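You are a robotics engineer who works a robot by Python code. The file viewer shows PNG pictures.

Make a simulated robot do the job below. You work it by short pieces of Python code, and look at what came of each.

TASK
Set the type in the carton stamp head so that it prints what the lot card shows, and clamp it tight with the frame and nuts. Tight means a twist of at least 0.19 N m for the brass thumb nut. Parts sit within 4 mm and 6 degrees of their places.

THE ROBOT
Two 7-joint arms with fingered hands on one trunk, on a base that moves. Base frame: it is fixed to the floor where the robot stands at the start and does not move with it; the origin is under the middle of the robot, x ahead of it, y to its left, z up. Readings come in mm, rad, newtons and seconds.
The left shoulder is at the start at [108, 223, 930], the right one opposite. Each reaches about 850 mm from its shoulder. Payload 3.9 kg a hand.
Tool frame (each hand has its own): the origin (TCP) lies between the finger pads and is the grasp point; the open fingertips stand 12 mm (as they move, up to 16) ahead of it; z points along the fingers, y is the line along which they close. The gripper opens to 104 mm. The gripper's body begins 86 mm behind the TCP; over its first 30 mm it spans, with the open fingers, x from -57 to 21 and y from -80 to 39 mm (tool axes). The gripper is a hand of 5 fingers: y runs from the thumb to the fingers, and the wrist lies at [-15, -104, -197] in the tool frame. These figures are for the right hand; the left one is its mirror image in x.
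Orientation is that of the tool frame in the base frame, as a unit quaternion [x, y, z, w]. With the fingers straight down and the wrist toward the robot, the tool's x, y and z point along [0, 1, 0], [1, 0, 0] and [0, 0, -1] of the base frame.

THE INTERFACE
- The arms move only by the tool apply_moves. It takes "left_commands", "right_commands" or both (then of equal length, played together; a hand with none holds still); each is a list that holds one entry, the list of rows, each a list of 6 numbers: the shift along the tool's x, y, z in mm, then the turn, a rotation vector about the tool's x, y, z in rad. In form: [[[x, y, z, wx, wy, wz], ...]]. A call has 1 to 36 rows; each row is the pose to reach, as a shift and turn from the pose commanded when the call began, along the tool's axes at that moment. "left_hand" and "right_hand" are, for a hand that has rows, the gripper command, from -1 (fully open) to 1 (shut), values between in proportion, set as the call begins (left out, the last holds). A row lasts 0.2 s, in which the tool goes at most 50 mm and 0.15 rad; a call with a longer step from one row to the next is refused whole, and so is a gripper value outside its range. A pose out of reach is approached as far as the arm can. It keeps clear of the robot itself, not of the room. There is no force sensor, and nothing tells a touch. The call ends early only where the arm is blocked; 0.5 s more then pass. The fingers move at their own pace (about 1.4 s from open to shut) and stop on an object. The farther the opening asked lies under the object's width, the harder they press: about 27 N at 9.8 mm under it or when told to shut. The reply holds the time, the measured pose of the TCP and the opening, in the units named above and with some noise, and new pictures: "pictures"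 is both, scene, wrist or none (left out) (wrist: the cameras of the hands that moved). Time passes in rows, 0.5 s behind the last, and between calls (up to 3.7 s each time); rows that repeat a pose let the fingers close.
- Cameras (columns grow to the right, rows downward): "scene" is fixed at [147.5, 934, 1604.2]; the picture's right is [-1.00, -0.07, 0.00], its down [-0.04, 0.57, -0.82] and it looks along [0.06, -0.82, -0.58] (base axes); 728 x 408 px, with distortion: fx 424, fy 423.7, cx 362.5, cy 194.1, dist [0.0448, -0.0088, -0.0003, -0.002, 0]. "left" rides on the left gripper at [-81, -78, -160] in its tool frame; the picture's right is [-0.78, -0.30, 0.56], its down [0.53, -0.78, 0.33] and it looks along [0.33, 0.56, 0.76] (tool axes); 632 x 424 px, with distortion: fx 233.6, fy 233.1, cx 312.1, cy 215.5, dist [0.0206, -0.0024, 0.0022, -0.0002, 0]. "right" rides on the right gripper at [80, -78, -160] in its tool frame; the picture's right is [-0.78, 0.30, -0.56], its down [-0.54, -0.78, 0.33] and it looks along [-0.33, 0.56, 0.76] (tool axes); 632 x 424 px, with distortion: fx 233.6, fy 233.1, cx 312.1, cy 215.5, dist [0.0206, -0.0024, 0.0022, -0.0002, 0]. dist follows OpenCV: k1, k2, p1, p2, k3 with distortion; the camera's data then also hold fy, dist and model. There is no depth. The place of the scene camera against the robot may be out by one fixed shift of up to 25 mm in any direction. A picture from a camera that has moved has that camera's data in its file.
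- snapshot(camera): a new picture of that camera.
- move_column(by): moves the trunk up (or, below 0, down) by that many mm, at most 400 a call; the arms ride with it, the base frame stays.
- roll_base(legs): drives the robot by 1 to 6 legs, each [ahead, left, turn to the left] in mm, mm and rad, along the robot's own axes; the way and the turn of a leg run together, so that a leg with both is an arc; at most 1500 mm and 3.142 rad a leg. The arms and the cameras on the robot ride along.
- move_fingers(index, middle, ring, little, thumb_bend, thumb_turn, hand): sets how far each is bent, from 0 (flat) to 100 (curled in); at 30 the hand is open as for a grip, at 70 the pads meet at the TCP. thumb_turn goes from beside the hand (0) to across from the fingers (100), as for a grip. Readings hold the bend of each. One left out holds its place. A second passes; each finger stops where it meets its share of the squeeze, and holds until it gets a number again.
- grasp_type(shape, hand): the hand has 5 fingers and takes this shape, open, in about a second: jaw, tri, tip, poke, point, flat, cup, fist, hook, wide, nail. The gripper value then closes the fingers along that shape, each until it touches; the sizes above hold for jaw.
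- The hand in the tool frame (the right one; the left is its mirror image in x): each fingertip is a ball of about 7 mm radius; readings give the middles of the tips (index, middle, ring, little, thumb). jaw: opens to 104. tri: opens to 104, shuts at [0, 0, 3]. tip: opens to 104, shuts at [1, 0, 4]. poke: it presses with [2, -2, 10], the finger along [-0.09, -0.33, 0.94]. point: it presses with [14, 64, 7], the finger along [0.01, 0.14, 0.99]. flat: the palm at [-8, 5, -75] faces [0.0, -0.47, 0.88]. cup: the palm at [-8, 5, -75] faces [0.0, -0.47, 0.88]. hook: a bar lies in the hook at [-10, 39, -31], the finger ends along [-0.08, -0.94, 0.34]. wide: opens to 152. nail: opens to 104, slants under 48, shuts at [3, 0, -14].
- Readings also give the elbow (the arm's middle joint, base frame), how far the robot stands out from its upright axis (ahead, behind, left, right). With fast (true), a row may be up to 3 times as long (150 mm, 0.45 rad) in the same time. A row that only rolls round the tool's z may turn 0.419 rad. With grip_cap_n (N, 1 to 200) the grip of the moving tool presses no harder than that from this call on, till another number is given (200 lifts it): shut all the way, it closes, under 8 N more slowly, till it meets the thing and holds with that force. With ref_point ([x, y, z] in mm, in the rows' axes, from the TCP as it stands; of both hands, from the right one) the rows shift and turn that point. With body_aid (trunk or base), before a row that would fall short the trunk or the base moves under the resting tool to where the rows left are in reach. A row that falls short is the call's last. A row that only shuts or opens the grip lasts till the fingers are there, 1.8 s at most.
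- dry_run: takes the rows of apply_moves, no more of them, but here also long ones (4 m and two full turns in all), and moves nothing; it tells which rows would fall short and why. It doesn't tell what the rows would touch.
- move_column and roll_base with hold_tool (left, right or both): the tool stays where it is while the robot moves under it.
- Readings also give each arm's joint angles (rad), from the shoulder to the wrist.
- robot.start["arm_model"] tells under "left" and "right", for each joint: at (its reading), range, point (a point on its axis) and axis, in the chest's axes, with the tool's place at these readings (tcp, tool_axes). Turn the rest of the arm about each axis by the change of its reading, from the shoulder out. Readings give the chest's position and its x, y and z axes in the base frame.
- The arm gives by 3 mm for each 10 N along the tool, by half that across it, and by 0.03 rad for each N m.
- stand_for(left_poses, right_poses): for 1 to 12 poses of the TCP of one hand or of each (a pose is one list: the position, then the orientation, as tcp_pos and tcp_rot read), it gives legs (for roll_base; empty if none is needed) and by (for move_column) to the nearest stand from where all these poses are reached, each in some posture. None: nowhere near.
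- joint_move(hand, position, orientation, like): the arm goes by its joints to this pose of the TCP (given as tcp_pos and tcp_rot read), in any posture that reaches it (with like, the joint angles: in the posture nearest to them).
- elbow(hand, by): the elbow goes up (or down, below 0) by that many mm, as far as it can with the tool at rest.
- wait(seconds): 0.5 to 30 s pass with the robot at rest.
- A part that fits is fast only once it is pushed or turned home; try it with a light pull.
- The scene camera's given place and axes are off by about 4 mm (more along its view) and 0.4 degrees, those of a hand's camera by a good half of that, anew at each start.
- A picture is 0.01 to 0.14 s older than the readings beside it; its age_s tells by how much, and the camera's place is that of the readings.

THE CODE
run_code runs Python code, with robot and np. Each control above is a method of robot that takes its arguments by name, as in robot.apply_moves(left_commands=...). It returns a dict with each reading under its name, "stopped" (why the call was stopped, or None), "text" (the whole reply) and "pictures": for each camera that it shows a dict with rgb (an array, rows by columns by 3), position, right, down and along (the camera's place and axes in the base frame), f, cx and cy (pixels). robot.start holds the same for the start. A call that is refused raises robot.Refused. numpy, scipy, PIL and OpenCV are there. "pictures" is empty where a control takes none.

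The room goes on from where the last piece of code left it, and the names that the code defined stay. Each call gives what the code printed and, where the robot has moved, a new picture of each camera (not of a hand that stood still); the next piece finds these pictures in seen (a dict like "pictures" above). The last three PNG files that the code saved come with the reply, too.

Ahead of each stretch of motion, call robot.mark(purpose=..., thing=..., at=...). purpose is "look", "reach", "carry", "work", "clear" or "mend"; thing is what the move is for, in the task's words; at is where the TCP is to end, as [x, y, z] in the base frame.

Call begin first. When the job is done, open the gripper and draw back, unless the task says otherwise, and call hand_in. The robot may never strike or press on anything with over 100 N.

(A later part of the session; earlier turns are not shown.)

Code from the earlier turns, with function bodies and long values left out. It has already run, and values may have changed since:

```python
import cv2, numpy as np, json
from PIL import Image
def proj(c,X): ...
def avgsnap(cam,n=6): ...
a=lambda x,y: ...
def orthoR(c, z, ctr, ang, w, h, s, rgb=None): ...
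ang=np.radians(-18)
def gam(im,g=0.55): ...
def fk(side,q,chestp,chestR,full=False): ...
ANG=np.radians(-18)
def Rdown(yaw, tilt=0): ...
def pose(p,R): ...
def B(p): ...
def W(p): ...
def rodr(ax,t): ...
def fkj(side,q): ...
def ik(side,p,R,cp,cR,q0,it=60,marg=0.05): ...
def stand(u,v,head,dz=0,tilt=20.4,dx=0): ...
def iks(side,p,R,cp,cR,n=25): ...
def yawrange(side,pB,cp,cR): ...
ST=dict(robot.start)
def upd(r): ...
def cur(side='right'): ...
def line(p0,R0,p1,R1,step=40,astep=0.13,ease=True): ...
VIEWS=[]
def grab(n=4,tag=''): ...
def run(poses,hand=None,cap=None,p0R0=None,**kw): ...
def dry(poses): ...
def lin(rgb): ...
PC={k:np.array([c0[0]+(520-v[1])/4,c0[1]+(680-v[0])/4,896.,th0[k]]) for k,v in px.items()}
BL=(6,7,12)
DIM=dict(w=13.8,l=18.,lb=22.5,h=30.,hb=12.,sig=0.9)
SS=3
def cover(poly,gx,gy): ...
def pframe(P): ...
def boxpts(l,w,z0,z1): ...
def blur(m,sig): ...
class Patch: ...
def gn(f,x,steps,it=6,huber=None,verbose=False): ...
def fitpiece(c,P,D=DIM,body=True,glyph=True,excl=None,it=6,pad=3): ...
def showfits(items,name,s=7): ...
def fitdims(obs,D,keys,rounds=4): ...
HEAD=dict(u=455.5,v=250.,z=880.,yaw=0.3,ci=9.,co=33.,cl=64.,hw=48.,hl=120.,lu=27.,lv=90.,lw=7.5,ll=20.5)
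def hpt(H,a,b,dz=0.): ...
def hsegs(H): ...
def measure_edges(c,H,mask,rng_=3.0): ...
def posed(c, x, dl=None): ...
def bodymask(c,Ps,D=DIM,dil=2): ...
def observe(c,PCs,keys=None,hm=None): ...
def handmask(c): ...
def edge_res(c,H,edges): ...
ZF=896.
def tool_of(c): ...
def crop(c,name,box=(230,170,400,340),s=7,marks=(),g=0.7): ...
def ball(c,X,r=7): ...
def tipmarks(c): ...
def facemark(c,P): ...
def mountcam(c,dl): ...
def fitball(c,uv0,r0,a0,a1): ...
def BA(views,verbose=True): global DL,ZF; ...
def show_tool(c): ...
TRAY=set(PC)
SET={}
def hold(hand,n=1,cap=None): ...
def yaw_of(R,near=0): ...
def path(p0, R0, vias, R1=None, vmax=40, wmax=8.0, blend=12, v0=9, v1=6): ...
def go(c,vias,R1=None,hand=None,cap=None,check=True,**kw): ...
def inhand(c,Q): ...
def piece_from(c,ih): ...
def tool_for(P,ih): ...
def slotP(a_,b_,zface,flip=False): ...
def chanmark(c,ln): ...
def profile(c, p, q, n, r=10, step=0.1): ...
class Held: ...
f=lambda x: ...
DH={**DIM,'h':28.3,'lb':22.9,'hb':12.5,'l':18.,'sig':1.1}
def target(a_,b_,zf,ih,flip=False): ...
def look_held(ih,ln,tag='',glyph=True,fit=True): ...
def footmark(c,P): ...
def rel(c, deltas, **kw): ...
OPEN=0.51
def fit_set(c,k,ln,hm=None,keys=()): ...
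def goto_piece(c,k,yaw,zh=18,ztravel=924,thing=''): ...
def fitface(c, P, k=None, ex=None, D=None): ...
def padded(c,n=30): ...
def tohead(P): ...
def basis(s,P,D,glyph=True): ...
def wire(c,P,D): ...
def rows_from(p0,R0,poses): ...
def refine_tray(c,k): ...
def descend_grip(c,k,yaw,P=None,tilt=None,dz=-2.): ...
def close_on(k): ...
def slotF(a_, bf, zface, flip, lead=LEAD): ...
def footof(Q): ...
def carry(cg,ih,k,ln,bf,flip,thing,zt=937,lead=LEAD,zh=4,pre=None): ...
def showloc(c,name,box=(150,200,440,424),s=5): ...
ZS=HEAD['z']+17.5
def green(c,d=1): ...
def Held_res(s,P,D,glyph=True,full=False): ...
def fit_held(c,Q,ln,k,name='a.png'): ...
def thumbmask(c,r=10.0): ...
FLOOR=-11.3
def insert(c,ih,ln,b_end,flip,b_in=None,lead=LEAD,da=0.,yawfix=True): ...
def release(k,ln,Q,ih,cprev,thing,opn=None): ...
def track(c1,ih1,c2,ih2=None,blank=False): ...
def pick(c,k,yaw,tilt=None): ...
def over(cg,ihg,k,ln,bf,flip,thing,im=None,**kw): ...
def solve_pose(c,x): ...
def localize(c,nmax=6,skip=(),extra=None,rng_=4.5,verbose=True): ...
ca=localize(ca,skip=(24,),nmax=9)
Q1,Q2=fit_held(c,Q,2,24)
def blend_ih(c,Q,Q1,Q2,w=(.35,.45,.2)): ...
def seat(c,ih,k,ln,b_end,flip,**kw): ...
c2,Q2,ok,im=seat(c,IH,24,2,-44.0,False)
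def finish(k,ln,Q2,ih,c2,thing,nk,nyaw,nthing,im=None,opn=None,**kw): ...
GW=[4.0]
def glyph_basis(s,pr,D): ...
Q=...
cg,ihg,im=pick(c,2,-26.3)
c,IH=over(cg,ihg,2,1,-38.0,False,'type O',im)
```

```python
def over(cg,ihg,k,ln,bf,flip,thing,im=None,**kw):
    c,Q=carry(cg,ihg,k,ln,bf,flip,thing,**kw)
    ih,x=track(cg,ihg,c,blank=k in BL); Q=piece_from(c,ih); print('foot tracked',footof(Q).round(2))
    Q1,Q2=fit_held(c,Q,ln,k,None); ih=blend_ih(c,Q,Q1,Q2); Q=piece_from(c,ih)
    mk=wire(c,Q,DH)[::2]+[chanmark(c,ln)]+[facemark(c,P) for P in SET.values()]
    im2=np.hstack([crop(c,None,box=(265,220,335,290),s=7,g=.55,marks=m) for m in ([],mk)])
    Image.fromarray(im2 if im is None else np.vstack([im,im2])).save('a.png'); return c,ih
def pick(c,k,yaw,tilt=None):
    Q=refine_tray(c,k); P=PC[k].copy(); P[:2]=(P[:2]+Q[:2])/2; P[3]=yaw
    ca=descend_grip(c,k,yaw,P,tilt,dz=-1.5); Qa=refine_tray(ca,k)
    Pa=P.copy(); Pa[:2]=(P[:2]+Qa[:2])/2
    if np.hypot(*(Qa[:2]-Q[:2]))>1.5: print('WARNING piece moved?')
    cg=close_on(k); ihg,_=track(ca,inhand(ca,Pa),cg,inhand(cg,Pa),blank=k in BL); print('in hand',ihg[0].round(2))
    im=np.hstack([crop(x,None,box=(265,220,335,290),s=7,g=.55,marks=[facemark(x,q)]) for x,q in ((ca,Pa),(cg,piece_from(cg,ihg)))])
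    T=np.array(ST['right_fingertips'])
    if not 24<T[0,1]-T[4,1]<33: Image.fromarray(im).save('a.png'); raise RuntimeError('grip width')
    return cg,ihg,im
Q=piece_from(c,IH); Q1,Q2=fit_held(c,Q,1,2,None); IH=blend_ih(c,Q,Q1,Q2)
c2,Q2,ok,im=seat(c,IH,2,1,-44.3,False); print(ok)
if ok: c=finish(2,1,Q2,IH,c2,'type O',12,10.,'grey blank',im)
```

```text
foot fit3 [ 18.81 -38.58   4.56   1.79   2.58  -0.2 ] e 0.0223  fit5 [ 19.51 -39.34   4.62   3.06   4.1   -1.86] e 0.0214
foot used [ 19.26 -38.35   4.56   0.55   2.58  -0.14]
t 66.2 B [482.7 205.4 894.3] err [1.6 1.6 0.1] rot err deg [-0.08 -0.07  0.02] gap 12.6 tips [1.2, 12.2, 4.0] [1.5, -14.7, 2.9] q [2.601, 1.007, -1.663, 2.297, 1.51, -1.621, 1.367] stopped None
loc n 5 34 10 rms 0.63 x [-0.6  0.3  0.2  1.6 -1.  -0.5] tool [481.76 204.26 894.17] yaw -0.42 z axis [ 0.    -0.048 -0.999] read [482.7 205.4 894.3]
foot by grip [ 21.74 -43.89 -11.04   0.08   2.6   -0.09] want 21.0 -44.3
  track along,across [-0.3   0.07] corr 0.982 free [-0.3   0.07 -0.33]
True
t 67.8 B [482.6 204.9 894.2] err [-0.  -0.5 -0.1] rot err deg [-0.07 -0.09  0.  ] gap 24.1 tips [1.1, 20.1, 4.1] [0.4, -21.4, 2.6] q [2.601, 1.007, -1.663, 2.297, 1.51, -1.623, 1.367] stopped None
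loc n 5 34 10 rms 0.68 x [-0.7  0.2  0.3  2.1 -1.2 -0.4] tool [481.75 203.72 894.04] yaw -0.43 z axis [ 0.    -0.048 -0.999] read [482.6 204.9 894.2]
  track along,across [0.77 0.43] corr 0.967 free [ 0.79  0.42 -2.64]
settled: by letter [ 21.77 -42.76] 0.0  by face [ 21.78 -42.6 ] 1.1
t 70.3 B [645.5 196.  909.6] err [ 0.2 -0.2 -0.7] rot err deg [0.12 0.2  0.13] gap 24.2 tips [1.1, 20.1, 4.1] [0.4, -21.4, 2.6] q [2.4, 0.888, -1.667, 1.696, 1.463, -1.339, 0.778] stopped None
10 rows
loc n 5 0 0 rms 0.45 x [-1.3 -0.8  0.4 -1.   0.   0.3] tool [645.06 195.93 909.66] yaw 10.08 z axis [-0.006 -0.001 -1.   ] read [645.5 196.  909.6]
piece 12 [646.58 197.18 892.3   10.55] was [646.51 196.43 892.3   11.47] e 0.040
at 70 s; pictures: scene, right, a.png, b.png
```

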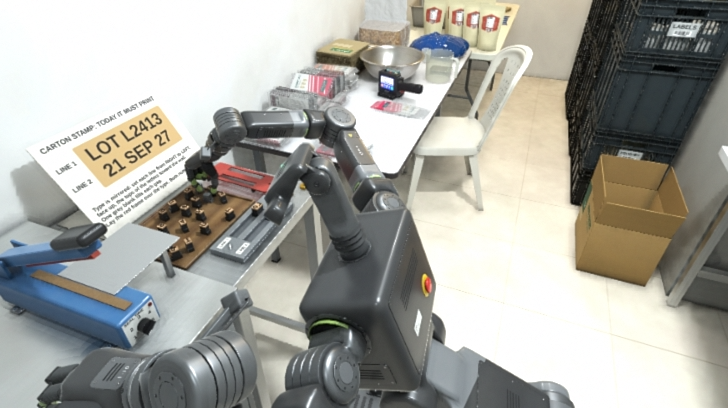

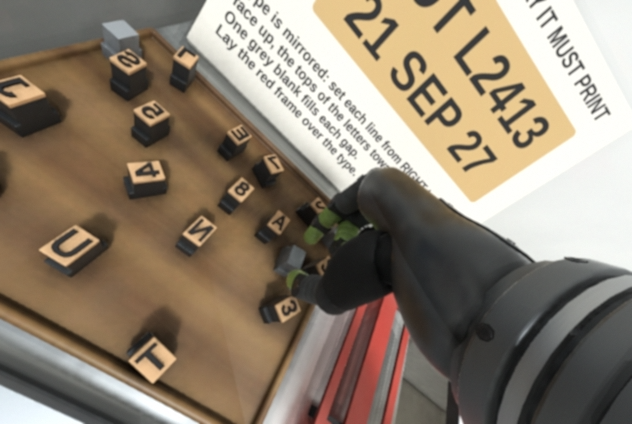

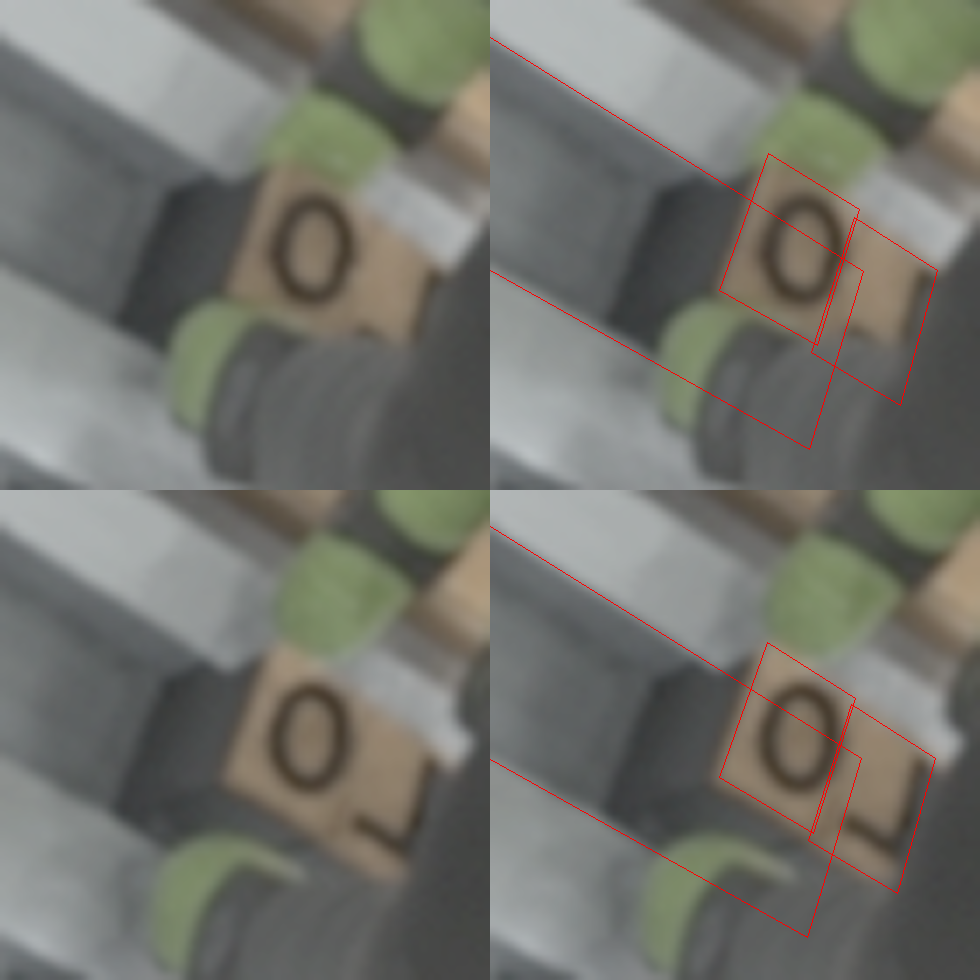

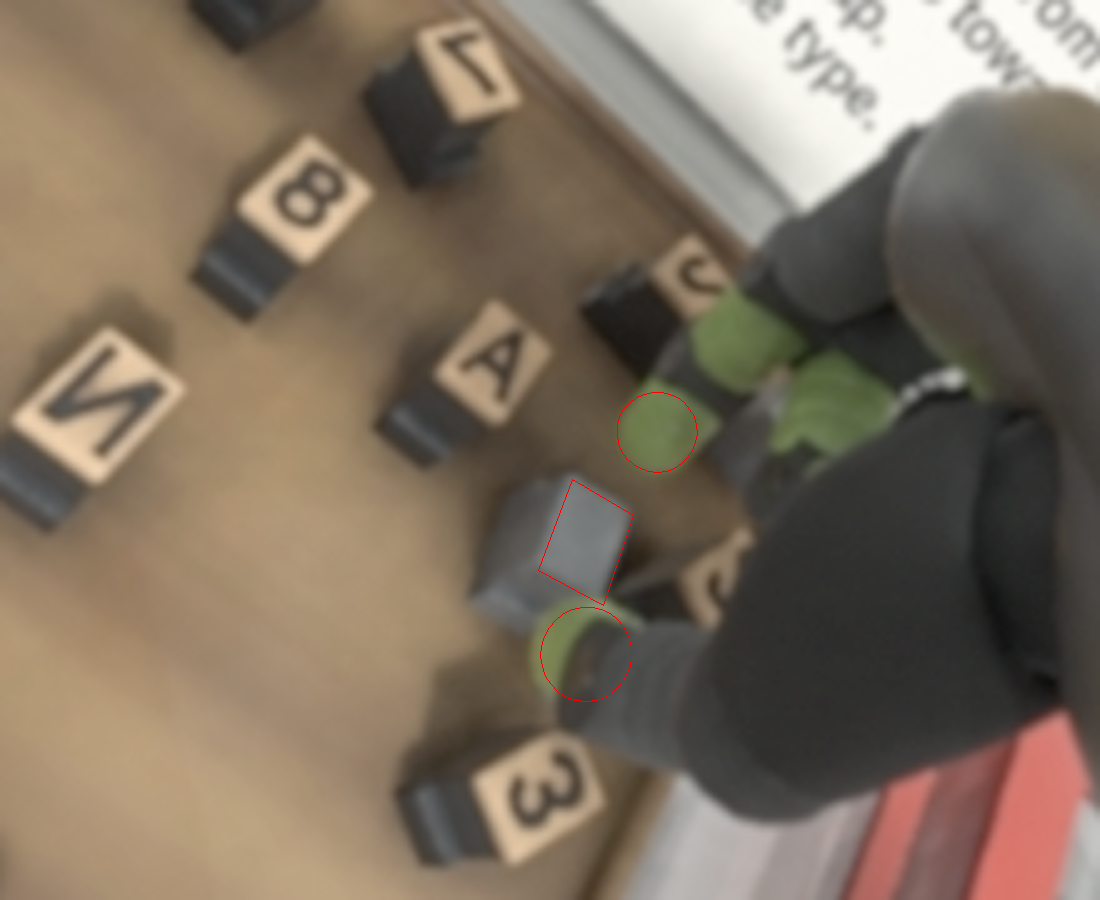

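```python
def basis(s,P,D,glyph=True):
    o,R=pframe(P); c=s.c; pr=lambda X:proj(c,X@R.T+o); cv=lambda X:cover(pr(X),s.gx,s.gy)
    face=cv(boxpts(D['l'],D['w'],0,0)[:4]); N_=boxpts(D['l'],D['w'],0,D['hb']-D['h']); B_=boxpts(D['lb'],D['w'],D['hb']-D['h'],-D['h'])
    neck=cv(N_); base=cv(B_); top=cv(B_[:4])
    allb=np.maximum(neck,base); bg=1-allb
    xx=(s.gx-s.gx.mean())/20; yy=(s.gy-s.gy.mean())/20
    L=[face,np.clip(allb-face,0,1),np.clip(top-neck,0,1),bg,bg*xx,bg*yy,bg*xx*yy,bg*xx*xx,bg*yy*yy]
    L.append(bg*cv2.GaussianBlur(cv(B_[4:]),(0,0),2.5*SS))
    if glyph: L+=glyph_basis(s,pr,D)
    else:
        ii=[0,3,4,7] if (c['position']-o)@R[:,1]>0 else [1,2,5,6]
        sd=np.clip(cv(N_[ii])+cv(B_[ii]),0,1); L+=[sd,sd*xx,sd*yy,face*xx,face*yy]
    return np.stack([blur(x.astype(np.float32),D['sig']) for x in L],-1)
Patch.basis=basis
Q=refine_tray(c,12); tags={v['tag']:v for v in VIEWS}
for t in ('at 24','hover 24','hover 2'):
    for k in (12,6,7):
        try: refine_tray(tags[t],k)
        except Exception as ex: print(t,k,'-')
```

```text
piece 12 [647.14 197.21 892.3   12.06] was [646.51 196.43 892.3   11.47] e 0.028
piece 12 [646.34 198.11 892.3   11.38] was [646.51 196.43 892.3   11.47] e 0.070
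piece 6 [700.82 168.34 892.3   79.93] was [700.97 166.1  892.3   77.36] e 0.086
at 24 7 -
piece 12 [646.69 198.35 892.3   11.11] was [646.51 196.43 892.3   11.47] e 0.051
piece 6 [701.17 168.56 892.3   80.5 ] was [700.97 166.1  892.3   77.36] e 0.075
hover 24 7 -
piece 12 [648.5  200.27 892.3   11.25] was [646.51 196.43 892.3   11.47] e 0.096
piece 6 [699.69 173.91 892.3   35.48] was [700.97 166.1  892.3   77.36] e 0.009
piece 7 [701.01 420.96 892.3   -0.12] was [699.2  419.45 892.3   -1.62] e 0.057
at 70 s; pictures: none, as the robot has not moved
```

```python
def geo(D):
    z0=D.get('z0',0.); return boxpts(D['l'],D['w'],z0,D['hb']-D['h']),boxpts(D['lb'],D['w'],D['hb']-D['h'],-D['h'])
def basis(s,P,D,glyph=True):
    o,R=pframe(P); c=s.c; pr=lambda X:proj(c,X@R.T+o); cv=lambda X:cover(pr(X),s.gx,s.gy)
    if not glyph: D={'z0':ZB[0],**D}
    N_,B_=geo(D); face=cv(N_[:4]); neck=cv(N_); base=cv(B_); top=cv(B_[:4])
    allb=np.maximum(neck,base); bg=1-allb
    xx=(s.gx-s.gx.mean())/20; yy=(s.gy-s.gy.mean())/20
    L=[face,np.clip(allb-face,0,1),np.clip(top-neck,0,1),bg,bg*xx,bg*yy,bg*xx*yy,bg*xx*xx,bg*yy*yy]
    L.append(bg*cv2.GaussianBlur(cv(B_[4:]),(0,0),2.5*SS))
    if glyph: L+=glyph_basis(s,pr,D)
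    else:
        ii=[0,3,4,7] if (c['position']-o)@R[:,1]>0 else [1,2,5,6]
        sd=np.clip(cv(N_[ii])+cv(B_[ii]),0,1); L+=[sd,sd*xx,sd*yy,face*xx,face*yy]
    return np.stack([blur(x.astype(np.float32),D['sig']) for x in L],-1)
Patch.basis=basis; ZB=[-2.5]
for k,ts in ((12,['hover 12','at 24','hover 24','hover 2','mid','start']),(7,['hover 2','at 2','hover 22','mid','hover 12']),(6,['at 24','hover 24','start','after roll'])):
    pas=[]
    for t in ts:
        v=tags[t]; P0=PC[k].copy(); P0[0]+=1.2
        pa=Patch(v,P0,True,4,DIM,handmask(v)|bodymask(v,[PC[j] for j in PC if j!=k and (j in TRAY)],dil=1))
        if pa.ok and pa.m.sum()>100: pas.append(pa)
    x,e=gn(lambda x:np.concatenate([pa.res(np.r_[x[0],x[1],ZF,x[2]],{**DIM,'z0':x[3]},False) for pa in pas]),[P0[0],P0[1],P0[3],-2.],[.15,.15,.8,.2],8)
    print(k,len(pas),x,e); PC[k][[0,1,3]]=x[:3]
    if k==12: showfits([(pa,PC[k],{**DIM,'z0':x[3]},False) for pa in pas],'a.png',6)
```

```text
12 6 [648.322 196.636  11.645  -2.568] 0.0613871617126125
7 5 [701.245 420.663  -0.51   -2.144] 0.06077112021486442
6 4 [705.047 165.45   81.524  -3.876] 0.08584271442959218
at 70 s; pictures: a.png
```

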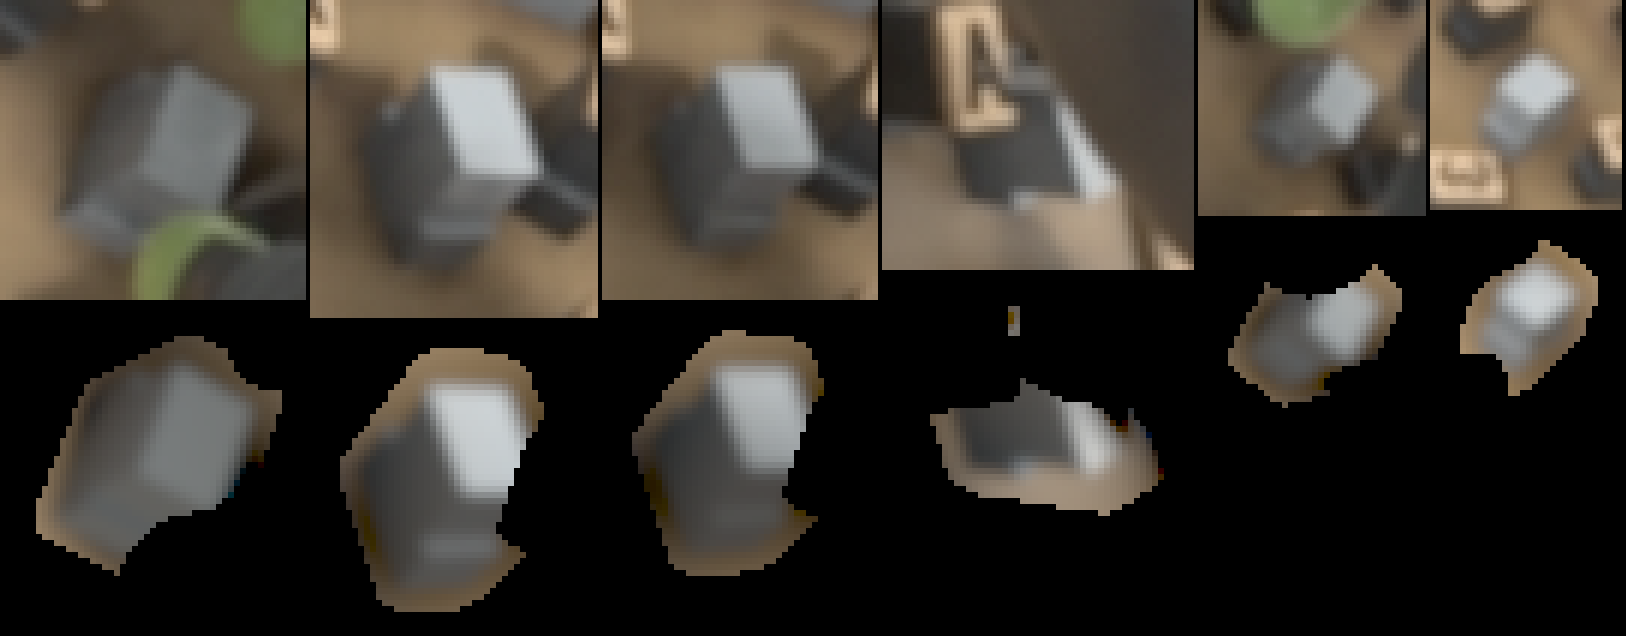

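```python
PC[6][:2]=[703.6,166.0]
def Held_res(s,P,D,glyph=True,full=False):
    o,R=pframe(P); c=s.c; pr=lambda X:proj(c,X@R.T+o); cv=lambda X:cover(pr(X),s.gx,s.gy)
    if not glyph: D={'z0':ZB[0],**D}
    N_,B_=geo(D); face=cv(N_[:4]); neck=cv(N_); base=cv(B_); top=cv(B_[:4])
    allb=np.maximum(neck,base); ix=s.idx*(1-neck); bg=(1-allb)*(1-s.idx)
    xx=(s.gx-s.gx.mean())/20; yy=(s.gy-s.gy.mean())/20; bd=np.clip(allb-face,0,1)*(1-ix)
    L=[face,face*xx,face*yy,bd,bd*xx,bd*yy,np.clip(top-neck,0,1)*(1-ix),ix,ix*xx,ix*yy,bg,bg*xx,bg*yy]+[bg*q for q in s.st]+[bg*q[0] for q in s.ot if not q[2]]
    if glyph: L+=glyph_basis(s,pr,D)
    else: L.append(cv(B_[[2,3,6,7]]))
    Bs=np.stack([blur(x.astype(np.float32),D['sig']) for x in L],-1)
    w=s.wt[:,None]; A=Bs[s.m].astype(float)*w; y=s.I[s.m].astype(float)*w
    co=np.linalg.solve(A.T@A+1e-2*np.eye(A.shape[1]),A.T@y)
    if full: return Bs@co
    return (A@co-y).ravel()
Held.res=Held_res
def fmk(c,P,k): return facemark(c,np.r_[P[:2],P[2]+(ZB[0] if k in BL else 0),P[3:]])
def pick(c,k,yaw,tilt=None):
    Q=refine_tray(c,k); P=PC[k].copy(); P[:2]=(P[:2]+Q[:2])/2; P[3]=yaw
    ca=descend_grip(c,k,yaw,P,tilt,dz=-3.3 if k in BL else -1.5); Qa=refine_tray(ca,k)
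    Pa=P.copy(); Pa[:2]=(P[:2]+Qa[:2])/2
    if np.hypot(*(Qa[:2]-Q[:2]))>1.5: print('WARNING piece moved?')
    cg=close_on(k)
    if k in BL:
        Qg=refine_tray(cg,k); Pg=Pa.copy(); Pg[:2]+=Qg[:2]-Qa[:2]; ihg=inhand(cg,Pg)
    else: ihg,_=track(ca,inhand(ca,Pa),cg,inhand(cg,Pa))
    print('in hand',ihg[0].round(2))
    im=np.hstack([crop(x,None,box=(265,220,335,290),s=7,g=.55,marks=[fmk(x,q,k)]) for x,q in ((ca,Pa),(cg,piece_from(cg,ihg)))])
    T=np.array(ST['right_fingertips'])
    if not 24<T[0,1]-T[4,1]<33: Image.fromarray(im).save('a.png'); raise RuntimeError('grip width')
    return cg,ihg,im
def over(cg,ihg,k,ln,bf,flip,thing,im=None,**kw):
    c,Q=carry(cg,ihg,k,ln,bf,flip,thing,**kw)
    ih,x=track(cg,ihg,c,blank=k in BL)
    if k in BL: ih=ihg
    Q=piece_from(c,ih); print('foot tracked',footof(Q).round(2))
    Q1,Q2=fit_held(c,Q,ln,k,None); ih=blend_ih(c,Q,Q1,Q2); Q=piece_from(c,ih)
    mk=[fmk(c,Q,k),wire(c,Q,DH)[2],chanmark(c,ln)]+[fmk(c,P,j) for j,P in SET.items()]
    im2=np.hstack([crop(c,None,box=(265,220,335,290),s=7,g=.55,marks=m) for m in ([],mk)])
    Image.fromarray(im2 if im is None else np.vstack([im,im2])).save('a.png'); return c,ih
cg,ihg,im=pick(c,12,11.6)
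c,IH=over(cg,ihg,12,2,-24.5,False,'grey blank',im)
```

```text
piece 12 [648.47 196.58 892.3   10.27] was [648.32 196.64 892.3   11.65] e 0.025
t 71.3 B [646.9 196.9 890.8] err [-0.2  0.6  1.8] rot err deg [ 0.34 -0.33 -0.41] gap 24.2 tips [1.1, 20.1, 4.1] [0.4, -21.4, 2.6] q [2.358, 0.911, -1.672, 1.73, 1.428, -1.292, 0.782] stopped None
loc n 6 0 0 rms 0.79 x [-1.3 -0.5 -0.1  0.5  0.5  0.2] tool [647.12 196.43 888.93] yaw 11.29 z axis [ 0.006  0.003 -1.   ] read [646.9 196.9 890.8]
off target (tool axes) [0.09 0.01 0.07]
piece 12 [648.51 196.52 892.3   10.44] was [648.32 196.64 892.3   11.65] e 0.016
t 72.6 B [646.8 197.2 890.9] err [-0.1  0.3  0.1] rot err deg [-0.   -0.    0.16] gap 11.1 tips [0.4, 12.4, 3.6] [0.1, -15.2, 3.2] q [2.358, 0.911, -1.672, 1.73, 1.428, -1.292, 0.782] stopped None
loc n 6 0 0 rms 0.76 x [-1.2 -0.4 -0.1  0.5  0.4  0.2] tool [647.01 196.67 889.04] yaw 11.31 z axis [ 0.006  0.003 -1.   ] read [646.8 197.2 890.9]
piece 12 [647.91 195.99 892.3   11.25] was [648.32 196.64 892.3   11.65] e 0.012
in hand [-0.78  0.73 -3.26]
t 75.5 B [438.3 224.3 907.1] err [ 0.1 -0.3  0. ] rot err deg [ 0.23  0.26 -0.11] gap 11.5 tips [2.1, 13.2, 4.8] [1.2, -15.4, 3.2] q [2.651, 0.951, -1.588, 2.379, 1.628, -1.674, 1.503] stopped None
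12 rows
loc n 5 30 9 rms 0.48 x [-0.2  0.8  0.3  1.4  0.5 -0.5] tool [437.68 224.65 907.35] yaw 0.02 z axis [ 0.003 -0.038 -0.999] read [438.3 224.3 907.1]
foot by grip [-21.67 -24.33   4.27  -0.02   2.25   0.2 ] want [-21.   -24.5    4.03   0.     2.5   -0.01]
  track along,across [2.23 0.92] corr 0.654 free [ 1.26 -0.28  9.35]
foot tracked [-21.67 -24.33   4.27  -0.02   2.25   0.2 ]
foot fit3 [-22.28 -23.46   4.27   7.09   2.26  -0.08] e 0.0223  fit5 [-22.3  -24.18   4.74   5.73  10.09  -2.91] e 0.0202
foot used [-22.05 -23.94   4.27   0.88   2.26   0.17]
at 75 s; pictures: scene, right, a.png
```

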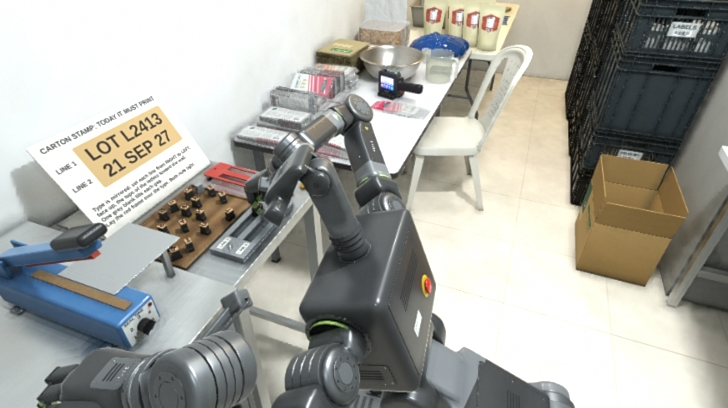

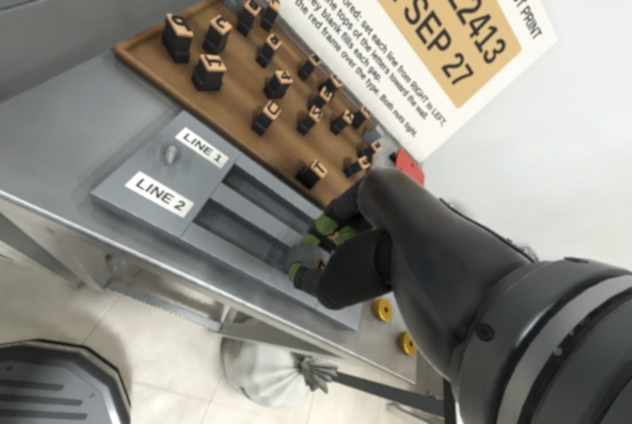

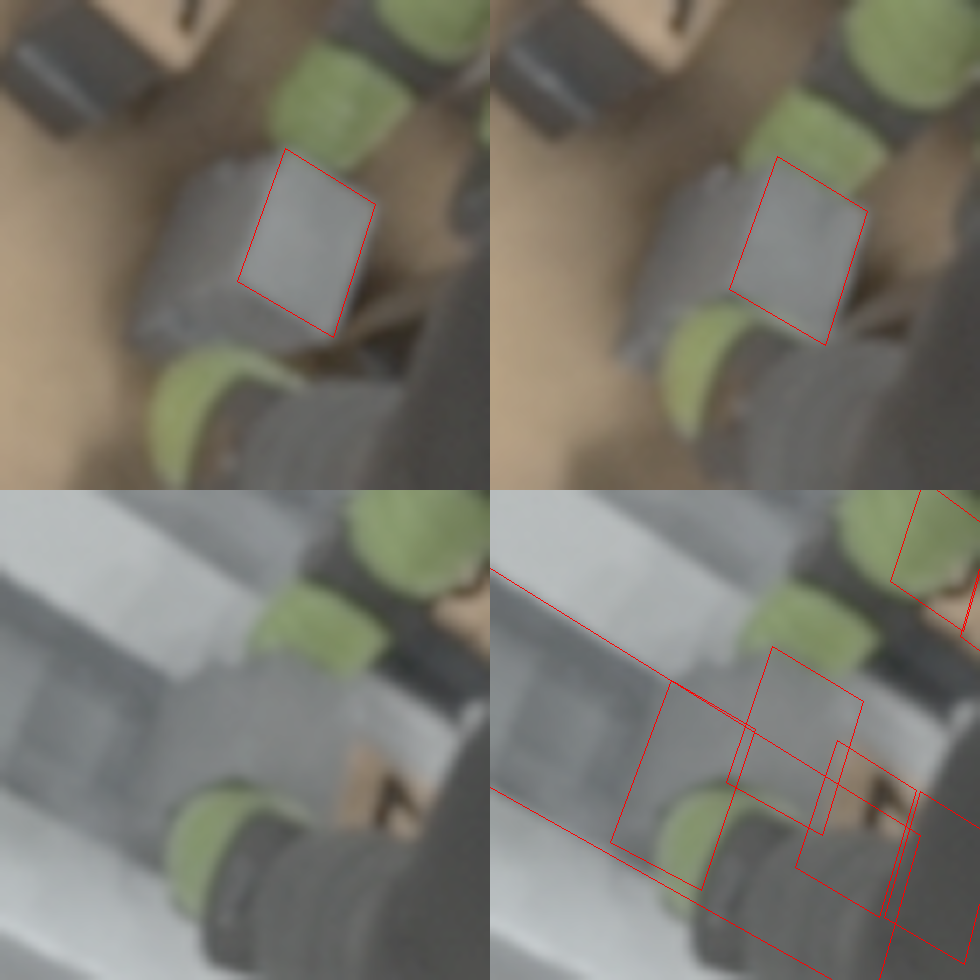

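```python
def enh(c,box=(272,228,328,284),s=12,marks=(),lo=2,hi=90):
    x0,y0,x1,y1=box; a_=c['rgb'][y0:y1,x0:x1].astype(float); l,h=np.percentile(a_.mean(-1),[lo,hi])
    o=dict(c); o['rgb']=np.clip((c['rgb']-l)/(h-l)*255,0,255).astype(np.uint8); return crop(o,None,box,s,marks,g=.8)
cc8=avgsnap('right',12); c['rgb']=cc8['rgb']; tags={v['tag']:v for v in VIEWS}; ca=tags['at 12']
Q=piece_from(c,IH)
Image.fromarray(np.vstack([np.hstack([enh(ca),enh(cg)]),np.hstack([enh(c,lo=15,hi=80),enh(c,lo=15,hi=80,marks=[fmk(c,Q,12)]+wire(c,Q,DH)[1:])])])).save('a.png')
```

```text
at 75 s; pictures: a.png
```

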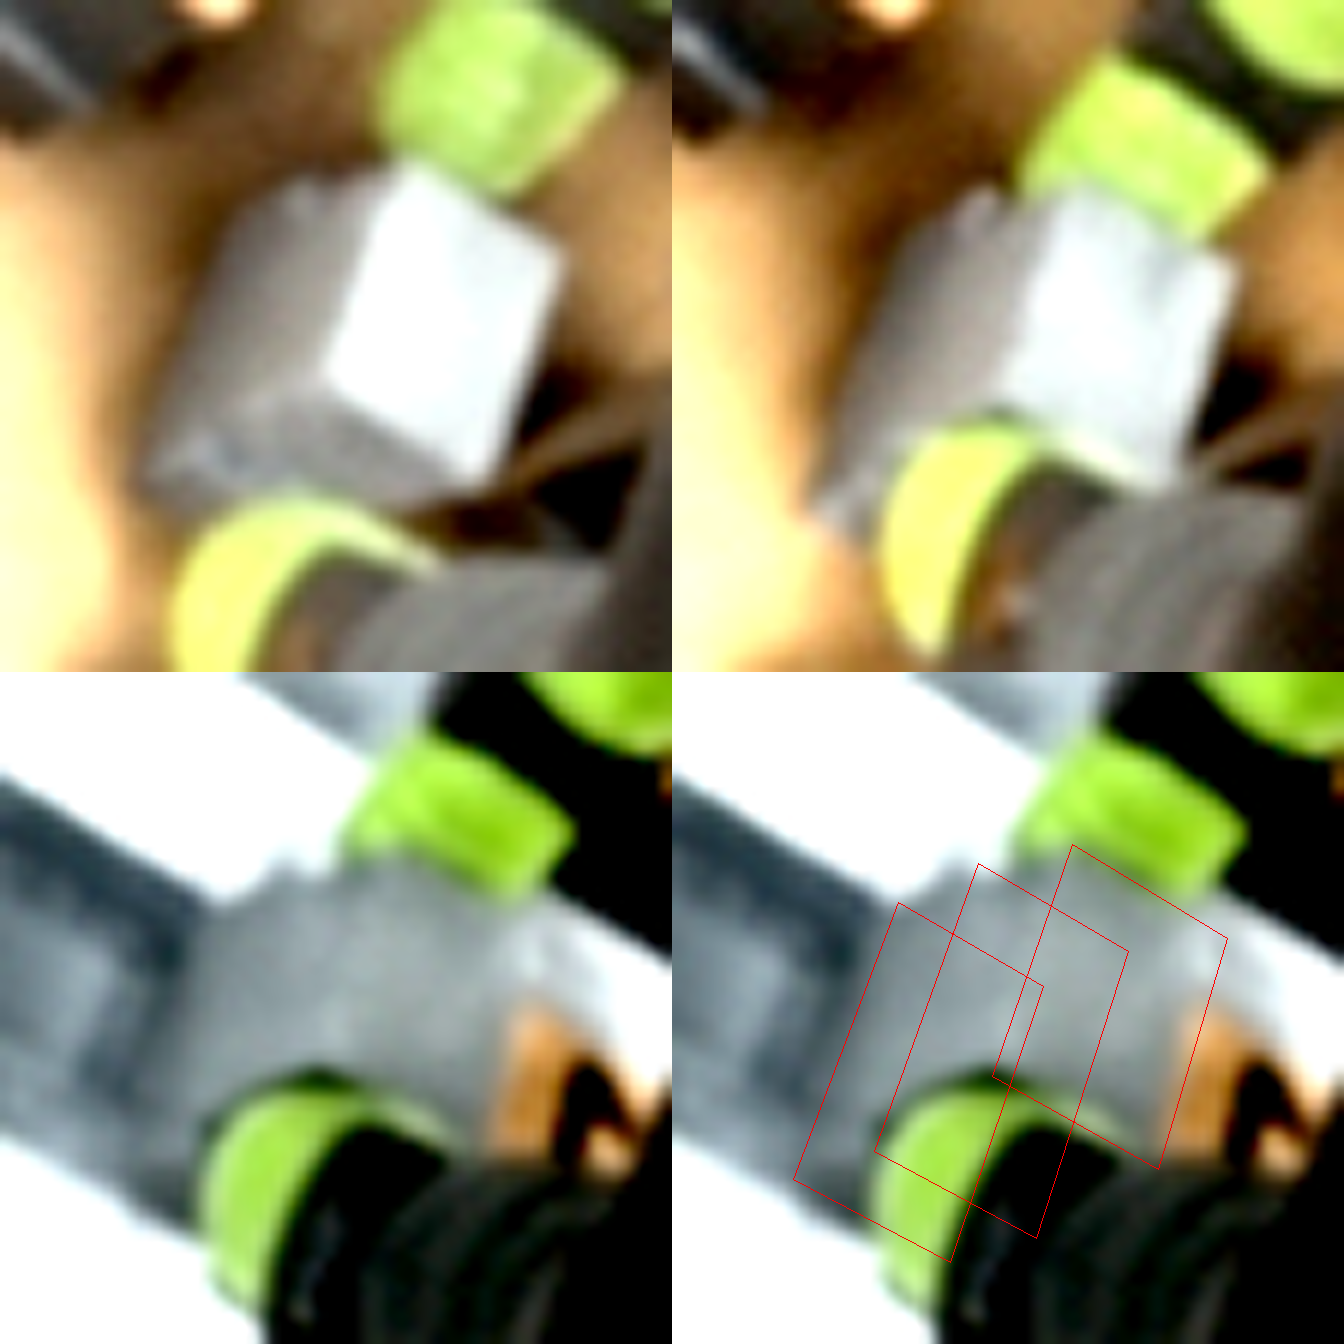

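```python
c2,Q2=insert(c,IH,2,-29.7,False,da=0.25)
Image.fromarray(np.hstack([enh(c2,lo=10,hi=85),enh(c2,lo=10,hi=85,marks=[fmk(c2,Q2,12),chanmark(c2,2),fmk(c2,SET[24],24)])])).save('a.png')
```

```text
t 77.2 B [439.9 218.5 893.2] err [ 1.  -0.5  1.1] rot err deg [-0.25  0.18  0.22] gap 11.6 tips [1.5, 11.7, 4.6] [1.7, -15.6, 2.9] q [2.623, 0.972, -1.606, 2.414, 1.583, -1.669, 1.517] stopped None
loc n 5 31 9 rms 0.56 x [-0.2  0.4  0.1  0.2 -0.3  0.8] tool [438.91 218.88 892.98] yaw -0.5 z axis [ 0.005 -0.048 -0.999] read [439.9 218.5 893.2]
foot by grip [-20.8  -29.96 -10.07   0.35   2.82   0.03] want -20.75 -29.7
at 77 s; pictures: scene, right, a.png
```

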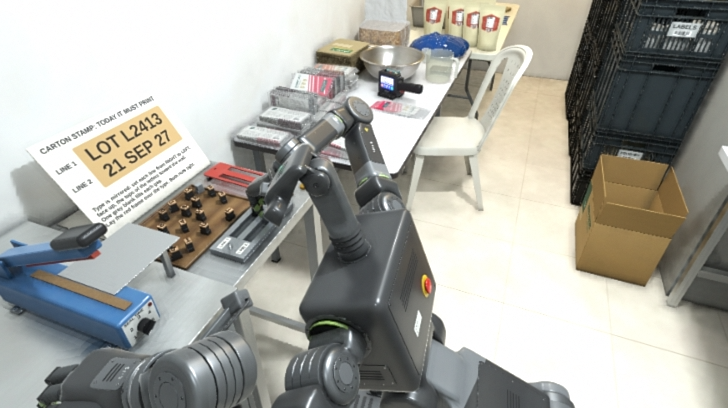

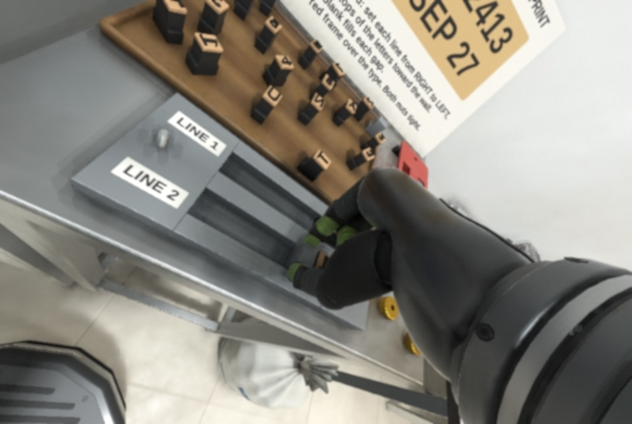

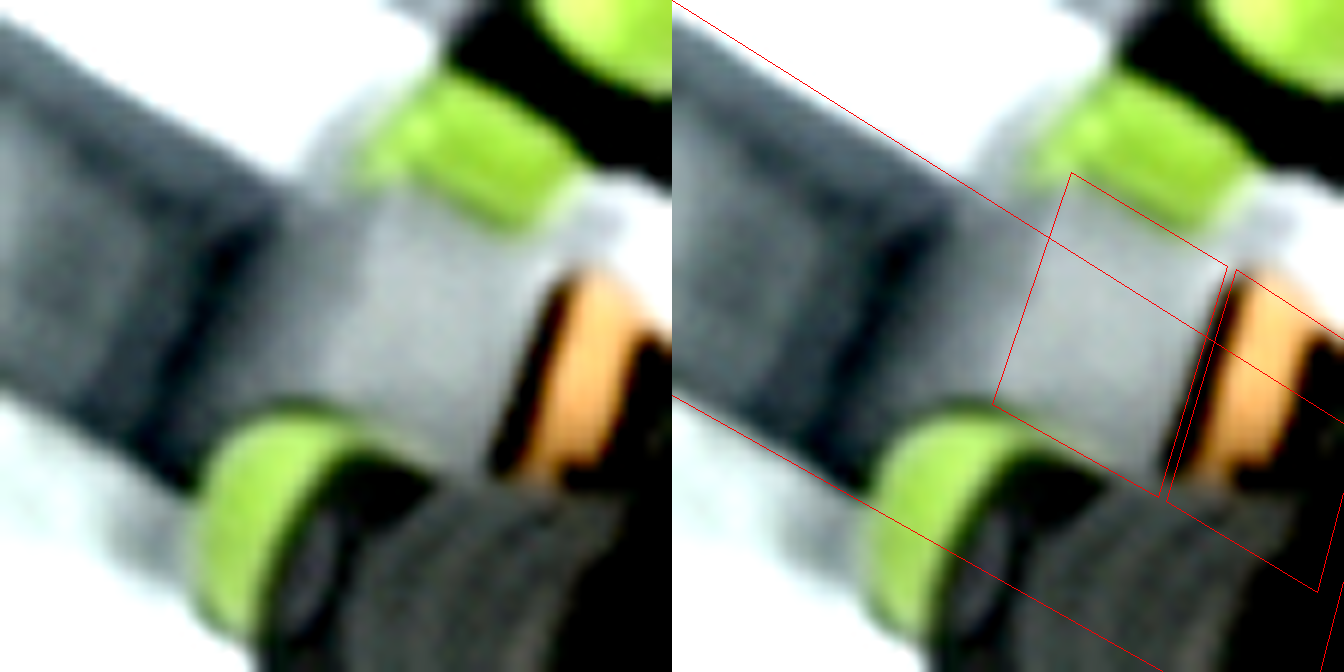

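```python
def release(k,ln,Q,ih,cprev,thing,opn=None):
    robot.mark(purpose='clear',thing=thing,at=list(map(float,cprev['tp'])))
    hold(OPEN if opn is None else opn,1)
    c=localize(grab(4,f'rel {k}'),extra=bodymask(cprev,[Q],dil=3),nmax=5)
    flip=abs((Q[3]+180)%360-180)>90
    F=footof(Q); P0=slotP(21 if ln==1 else -21,F[1]+1.0,ZS,flip)
    if k in BL: SET[k]=P0; return c
    ihr,_=track(cprev,ih,c,inhand(c,P0)); Pt=piece_from(c,ihr)
    ex=thumbmask(c,10.5)|green(c,0)
    Pf,e,pa=fitface(c,Pt,k,ex); print('settled: by letter',tohead(Pt).round(2),' by face',tohead(Pf).round(2),round((Pf[3]-HEAD['yaw']+90)%180-90,1))
    SET[k]=np.r_[Pt[:2],ZS,P0[3]]; return c
c=finish(12,2,Q2,IH,c2,'grey blank',23,PC[23][3],'type T')
def headview(c,name='c.png',z=None,s=8):
    im=orthoR(c,ZS if z is None else z,hpt(HEAD,0,0),ANG+np.radians(HEAD['yaw']),160,100,s)
    for i in range(10):
        x=int((80+64-i*14)*s); cv2.line(im,(x,int(44*s)),(x,int(56*s)),(255,0,0),1)
    if name: Image.fromarray(gam(im,.75)).save(name)
    return im
headview(c)
```

```text
t 78.8 B [439.6 218.3 892.9] err [-0.3 -0.2 -0.3] rot err deg [ 0.07  0.09 -0.  ] gap 25.0 tips [0.2, 20.4, 4.6] [0.4, -21.2, 2.9] q [2.621, 0.972, -1.606, 2.414, 1.583, -1.669, 1.517] stopped None
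loc n 5 31 9 rms 0.58 x [-0.3  0.4 -0.1  0.2 -0.6  1. ] tool [438.76 218.61 892.5 ] yaw -0.49 z axis [ 0.004 -0.048 -0.999] read [439.6 218.3 892.9]
t 82.5 B [543.8 237.6 911.5] err [ 1.8 -0.3  1.2] rot err deg [ 0.    0.   -0.19] gap 24.5 tips [0.2, 20.4, 4.6] [0.4, -21.2, 2.9] q [2.258, 0.97, -1.45, 1.723, 2.108, -1.344, -0.442] stopped None
16 rows
loc n 4 34 10 rms 0.66 x [-0.2 -0.5 -0.2  0.9 -0.2  0. ] tool [543.2 236.4 910.2] yaw 79.95 z axis [ 0.001 -0.001 -1.   ] read [543.8 237.6 911.5]
piece 23 [541.91 239.11 892.3   80.05] was [542.17 239.03 892.3   80.06] e 0.039
at 83 s; pictures: scene, right, a.png, b.png, c.png
```

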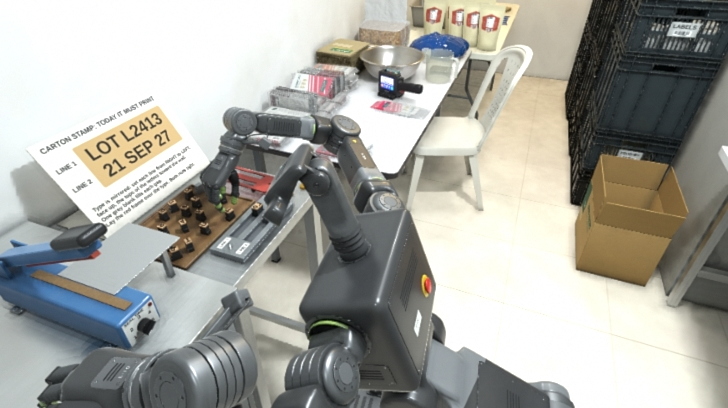

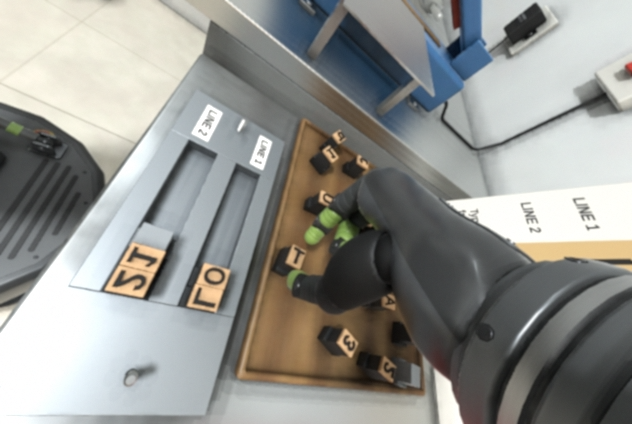

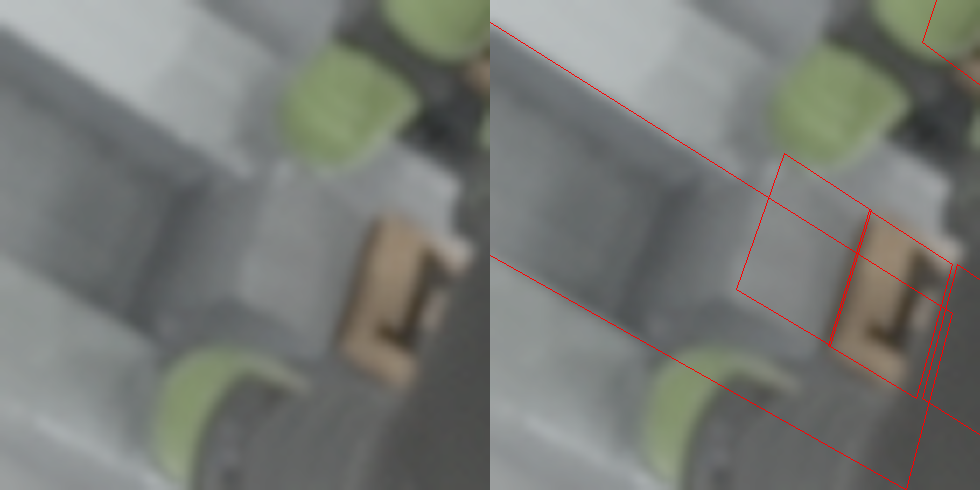

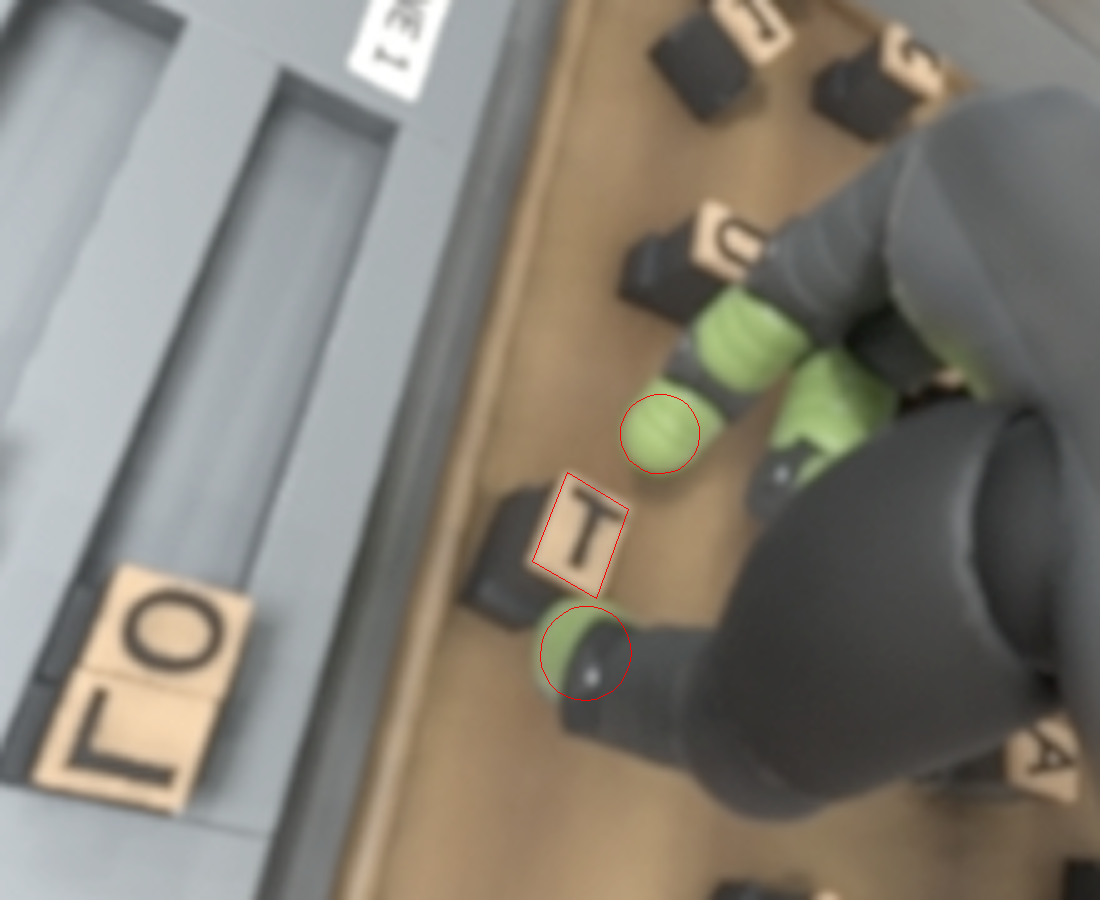

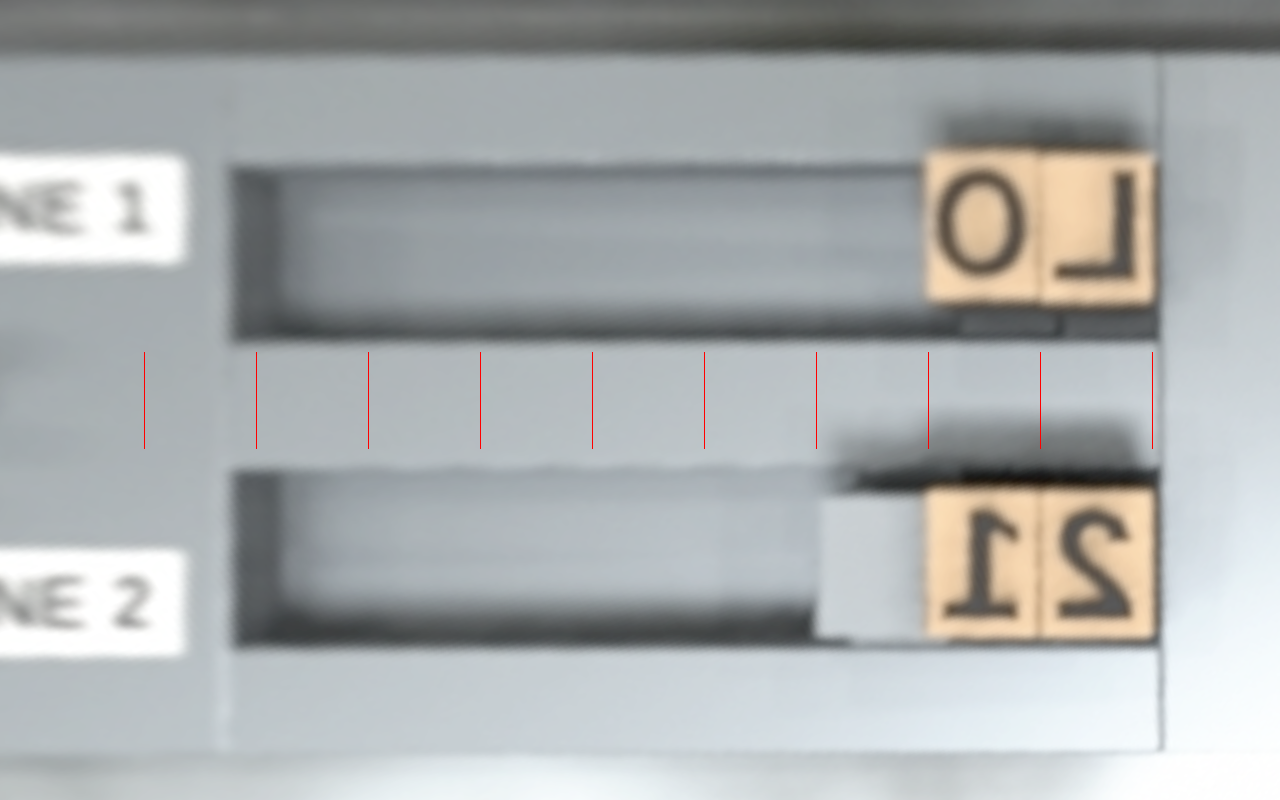

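```python
SLOT=lambda i:-57.0+14.05*i
SET[18]=slotP(21.5,SLOT(0),ZS); SET[2]=slotP(21.8,SLOT(1),ZS); SET[22]=slotP(-20.5,SLOT(0),ZS,True); SET[24]=slotP(-20.5,SLOT(1),ZS); SET[12]=slotP(-20.8,SLOT(2),ZS)
cg,ihg,im=pick(c,23,80.0)
c,IH=over(cg,ihg,23,1,SLOT(2)+4,False,'type T',im)
```

```text
piece 23 [541.91 239.11 892.3   80.05] was [542.17 239.03 892.3   80.06] e 0.039
t 83.6 B [542.1 238.  892.5] err [0.3 0.2 1.7] rot err deg [-0.11 -0.01 -0.24] gap 24.5 tips [0.2, 20.4, 4.6] [0.4, -21.2, 2.9] q [2.22, 0.988, -1.456, 1.761, 2.084, -1.306, -0.443] stopped None
loc n 4 34 10 rms 0.77 x [-0.4 -1.2 -0.7 -0.  -0.5 -0.2] tool [541.81 237.34 890.93] yaw 79.9 z axis [ 0.002 -0.002 -1.   ] read [542.1 238.  892.5]
off target (tool axes) [-0.07 -0.44 -0.13]
piece 23 [541.64 239.4  892.3   81.34] was [542.17 239.03 892.3   80.06] e 0.047
t 84.9 B [542.  238.2 892.7] err [-0.1  0.2  0.2] rot err deg [0. 0. 0.] gap 13.4 tips [1.1, 13.8, 4.4] [-0.2, -14.9, 2.8] q [2.222, 0.988, -1.456, 1.761, 2.084, -1.306, -0.442] stopped None
loc n 4 34 10 rms 0.77 x [-0.6 -1.  -0.6 -1.4 -1.  -0.2] tool [541.71 237.58 891.28] yaw 79.89 z axis [ 0.003 -0.003 -1.   ] read [542.  238.2 892.7]
  track along,across [-1.04 -0.28] corr 0.983 free [-1.05 -0.27  1.2 ]
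in hand [-0.12  0.61 -1.02]
t 88.8 B [480.7 225.4 909.7] err [0.3 1.5 0.3] rot err deg [ 0.48 -0.05 -0.01] gap 13.1 tips [1.1, 13.8, 4.4] [-0.2, -14.9, 2.8] q [2.628, 0.934, -1.662, 2.26, 1.552, -1.614, 1.396] stopped None
17 rows
loc n 5 29 10 rms 0.61 x [-1.4  0.4  0.3 -0.7  1.2 -0.8] tool [479.56 225.1  908.73] yaw 0.2 z axis [-0.002 -0.041 -0.999] read [480.7 225.4 909.7]
foot by grip [ 20.22 -23.46   3.39   0.01   2.13  -0.01] want [ 21.   -24.9    4.03   0.     2.5   -0.01]
  track along,across [0.24 0.48] corr 0.975 free [ 0.25  0.47 -0.85]
foot tracked [ 20.46 -22.99   3.38   0.01   2.13  -0.01]
foot fit3 [ 19.62 -22.99   3.38   1.3    2.13  -0.06] e 0.0212  fit5 [ 19.13 -23.04   3.4    1.13   2.37   2.03] e 0.0197
foot used [ 19.83 -22.99   3.38   0.39   2.13  -0.03]
at 89 s; pictures: scene, right, a.png
```

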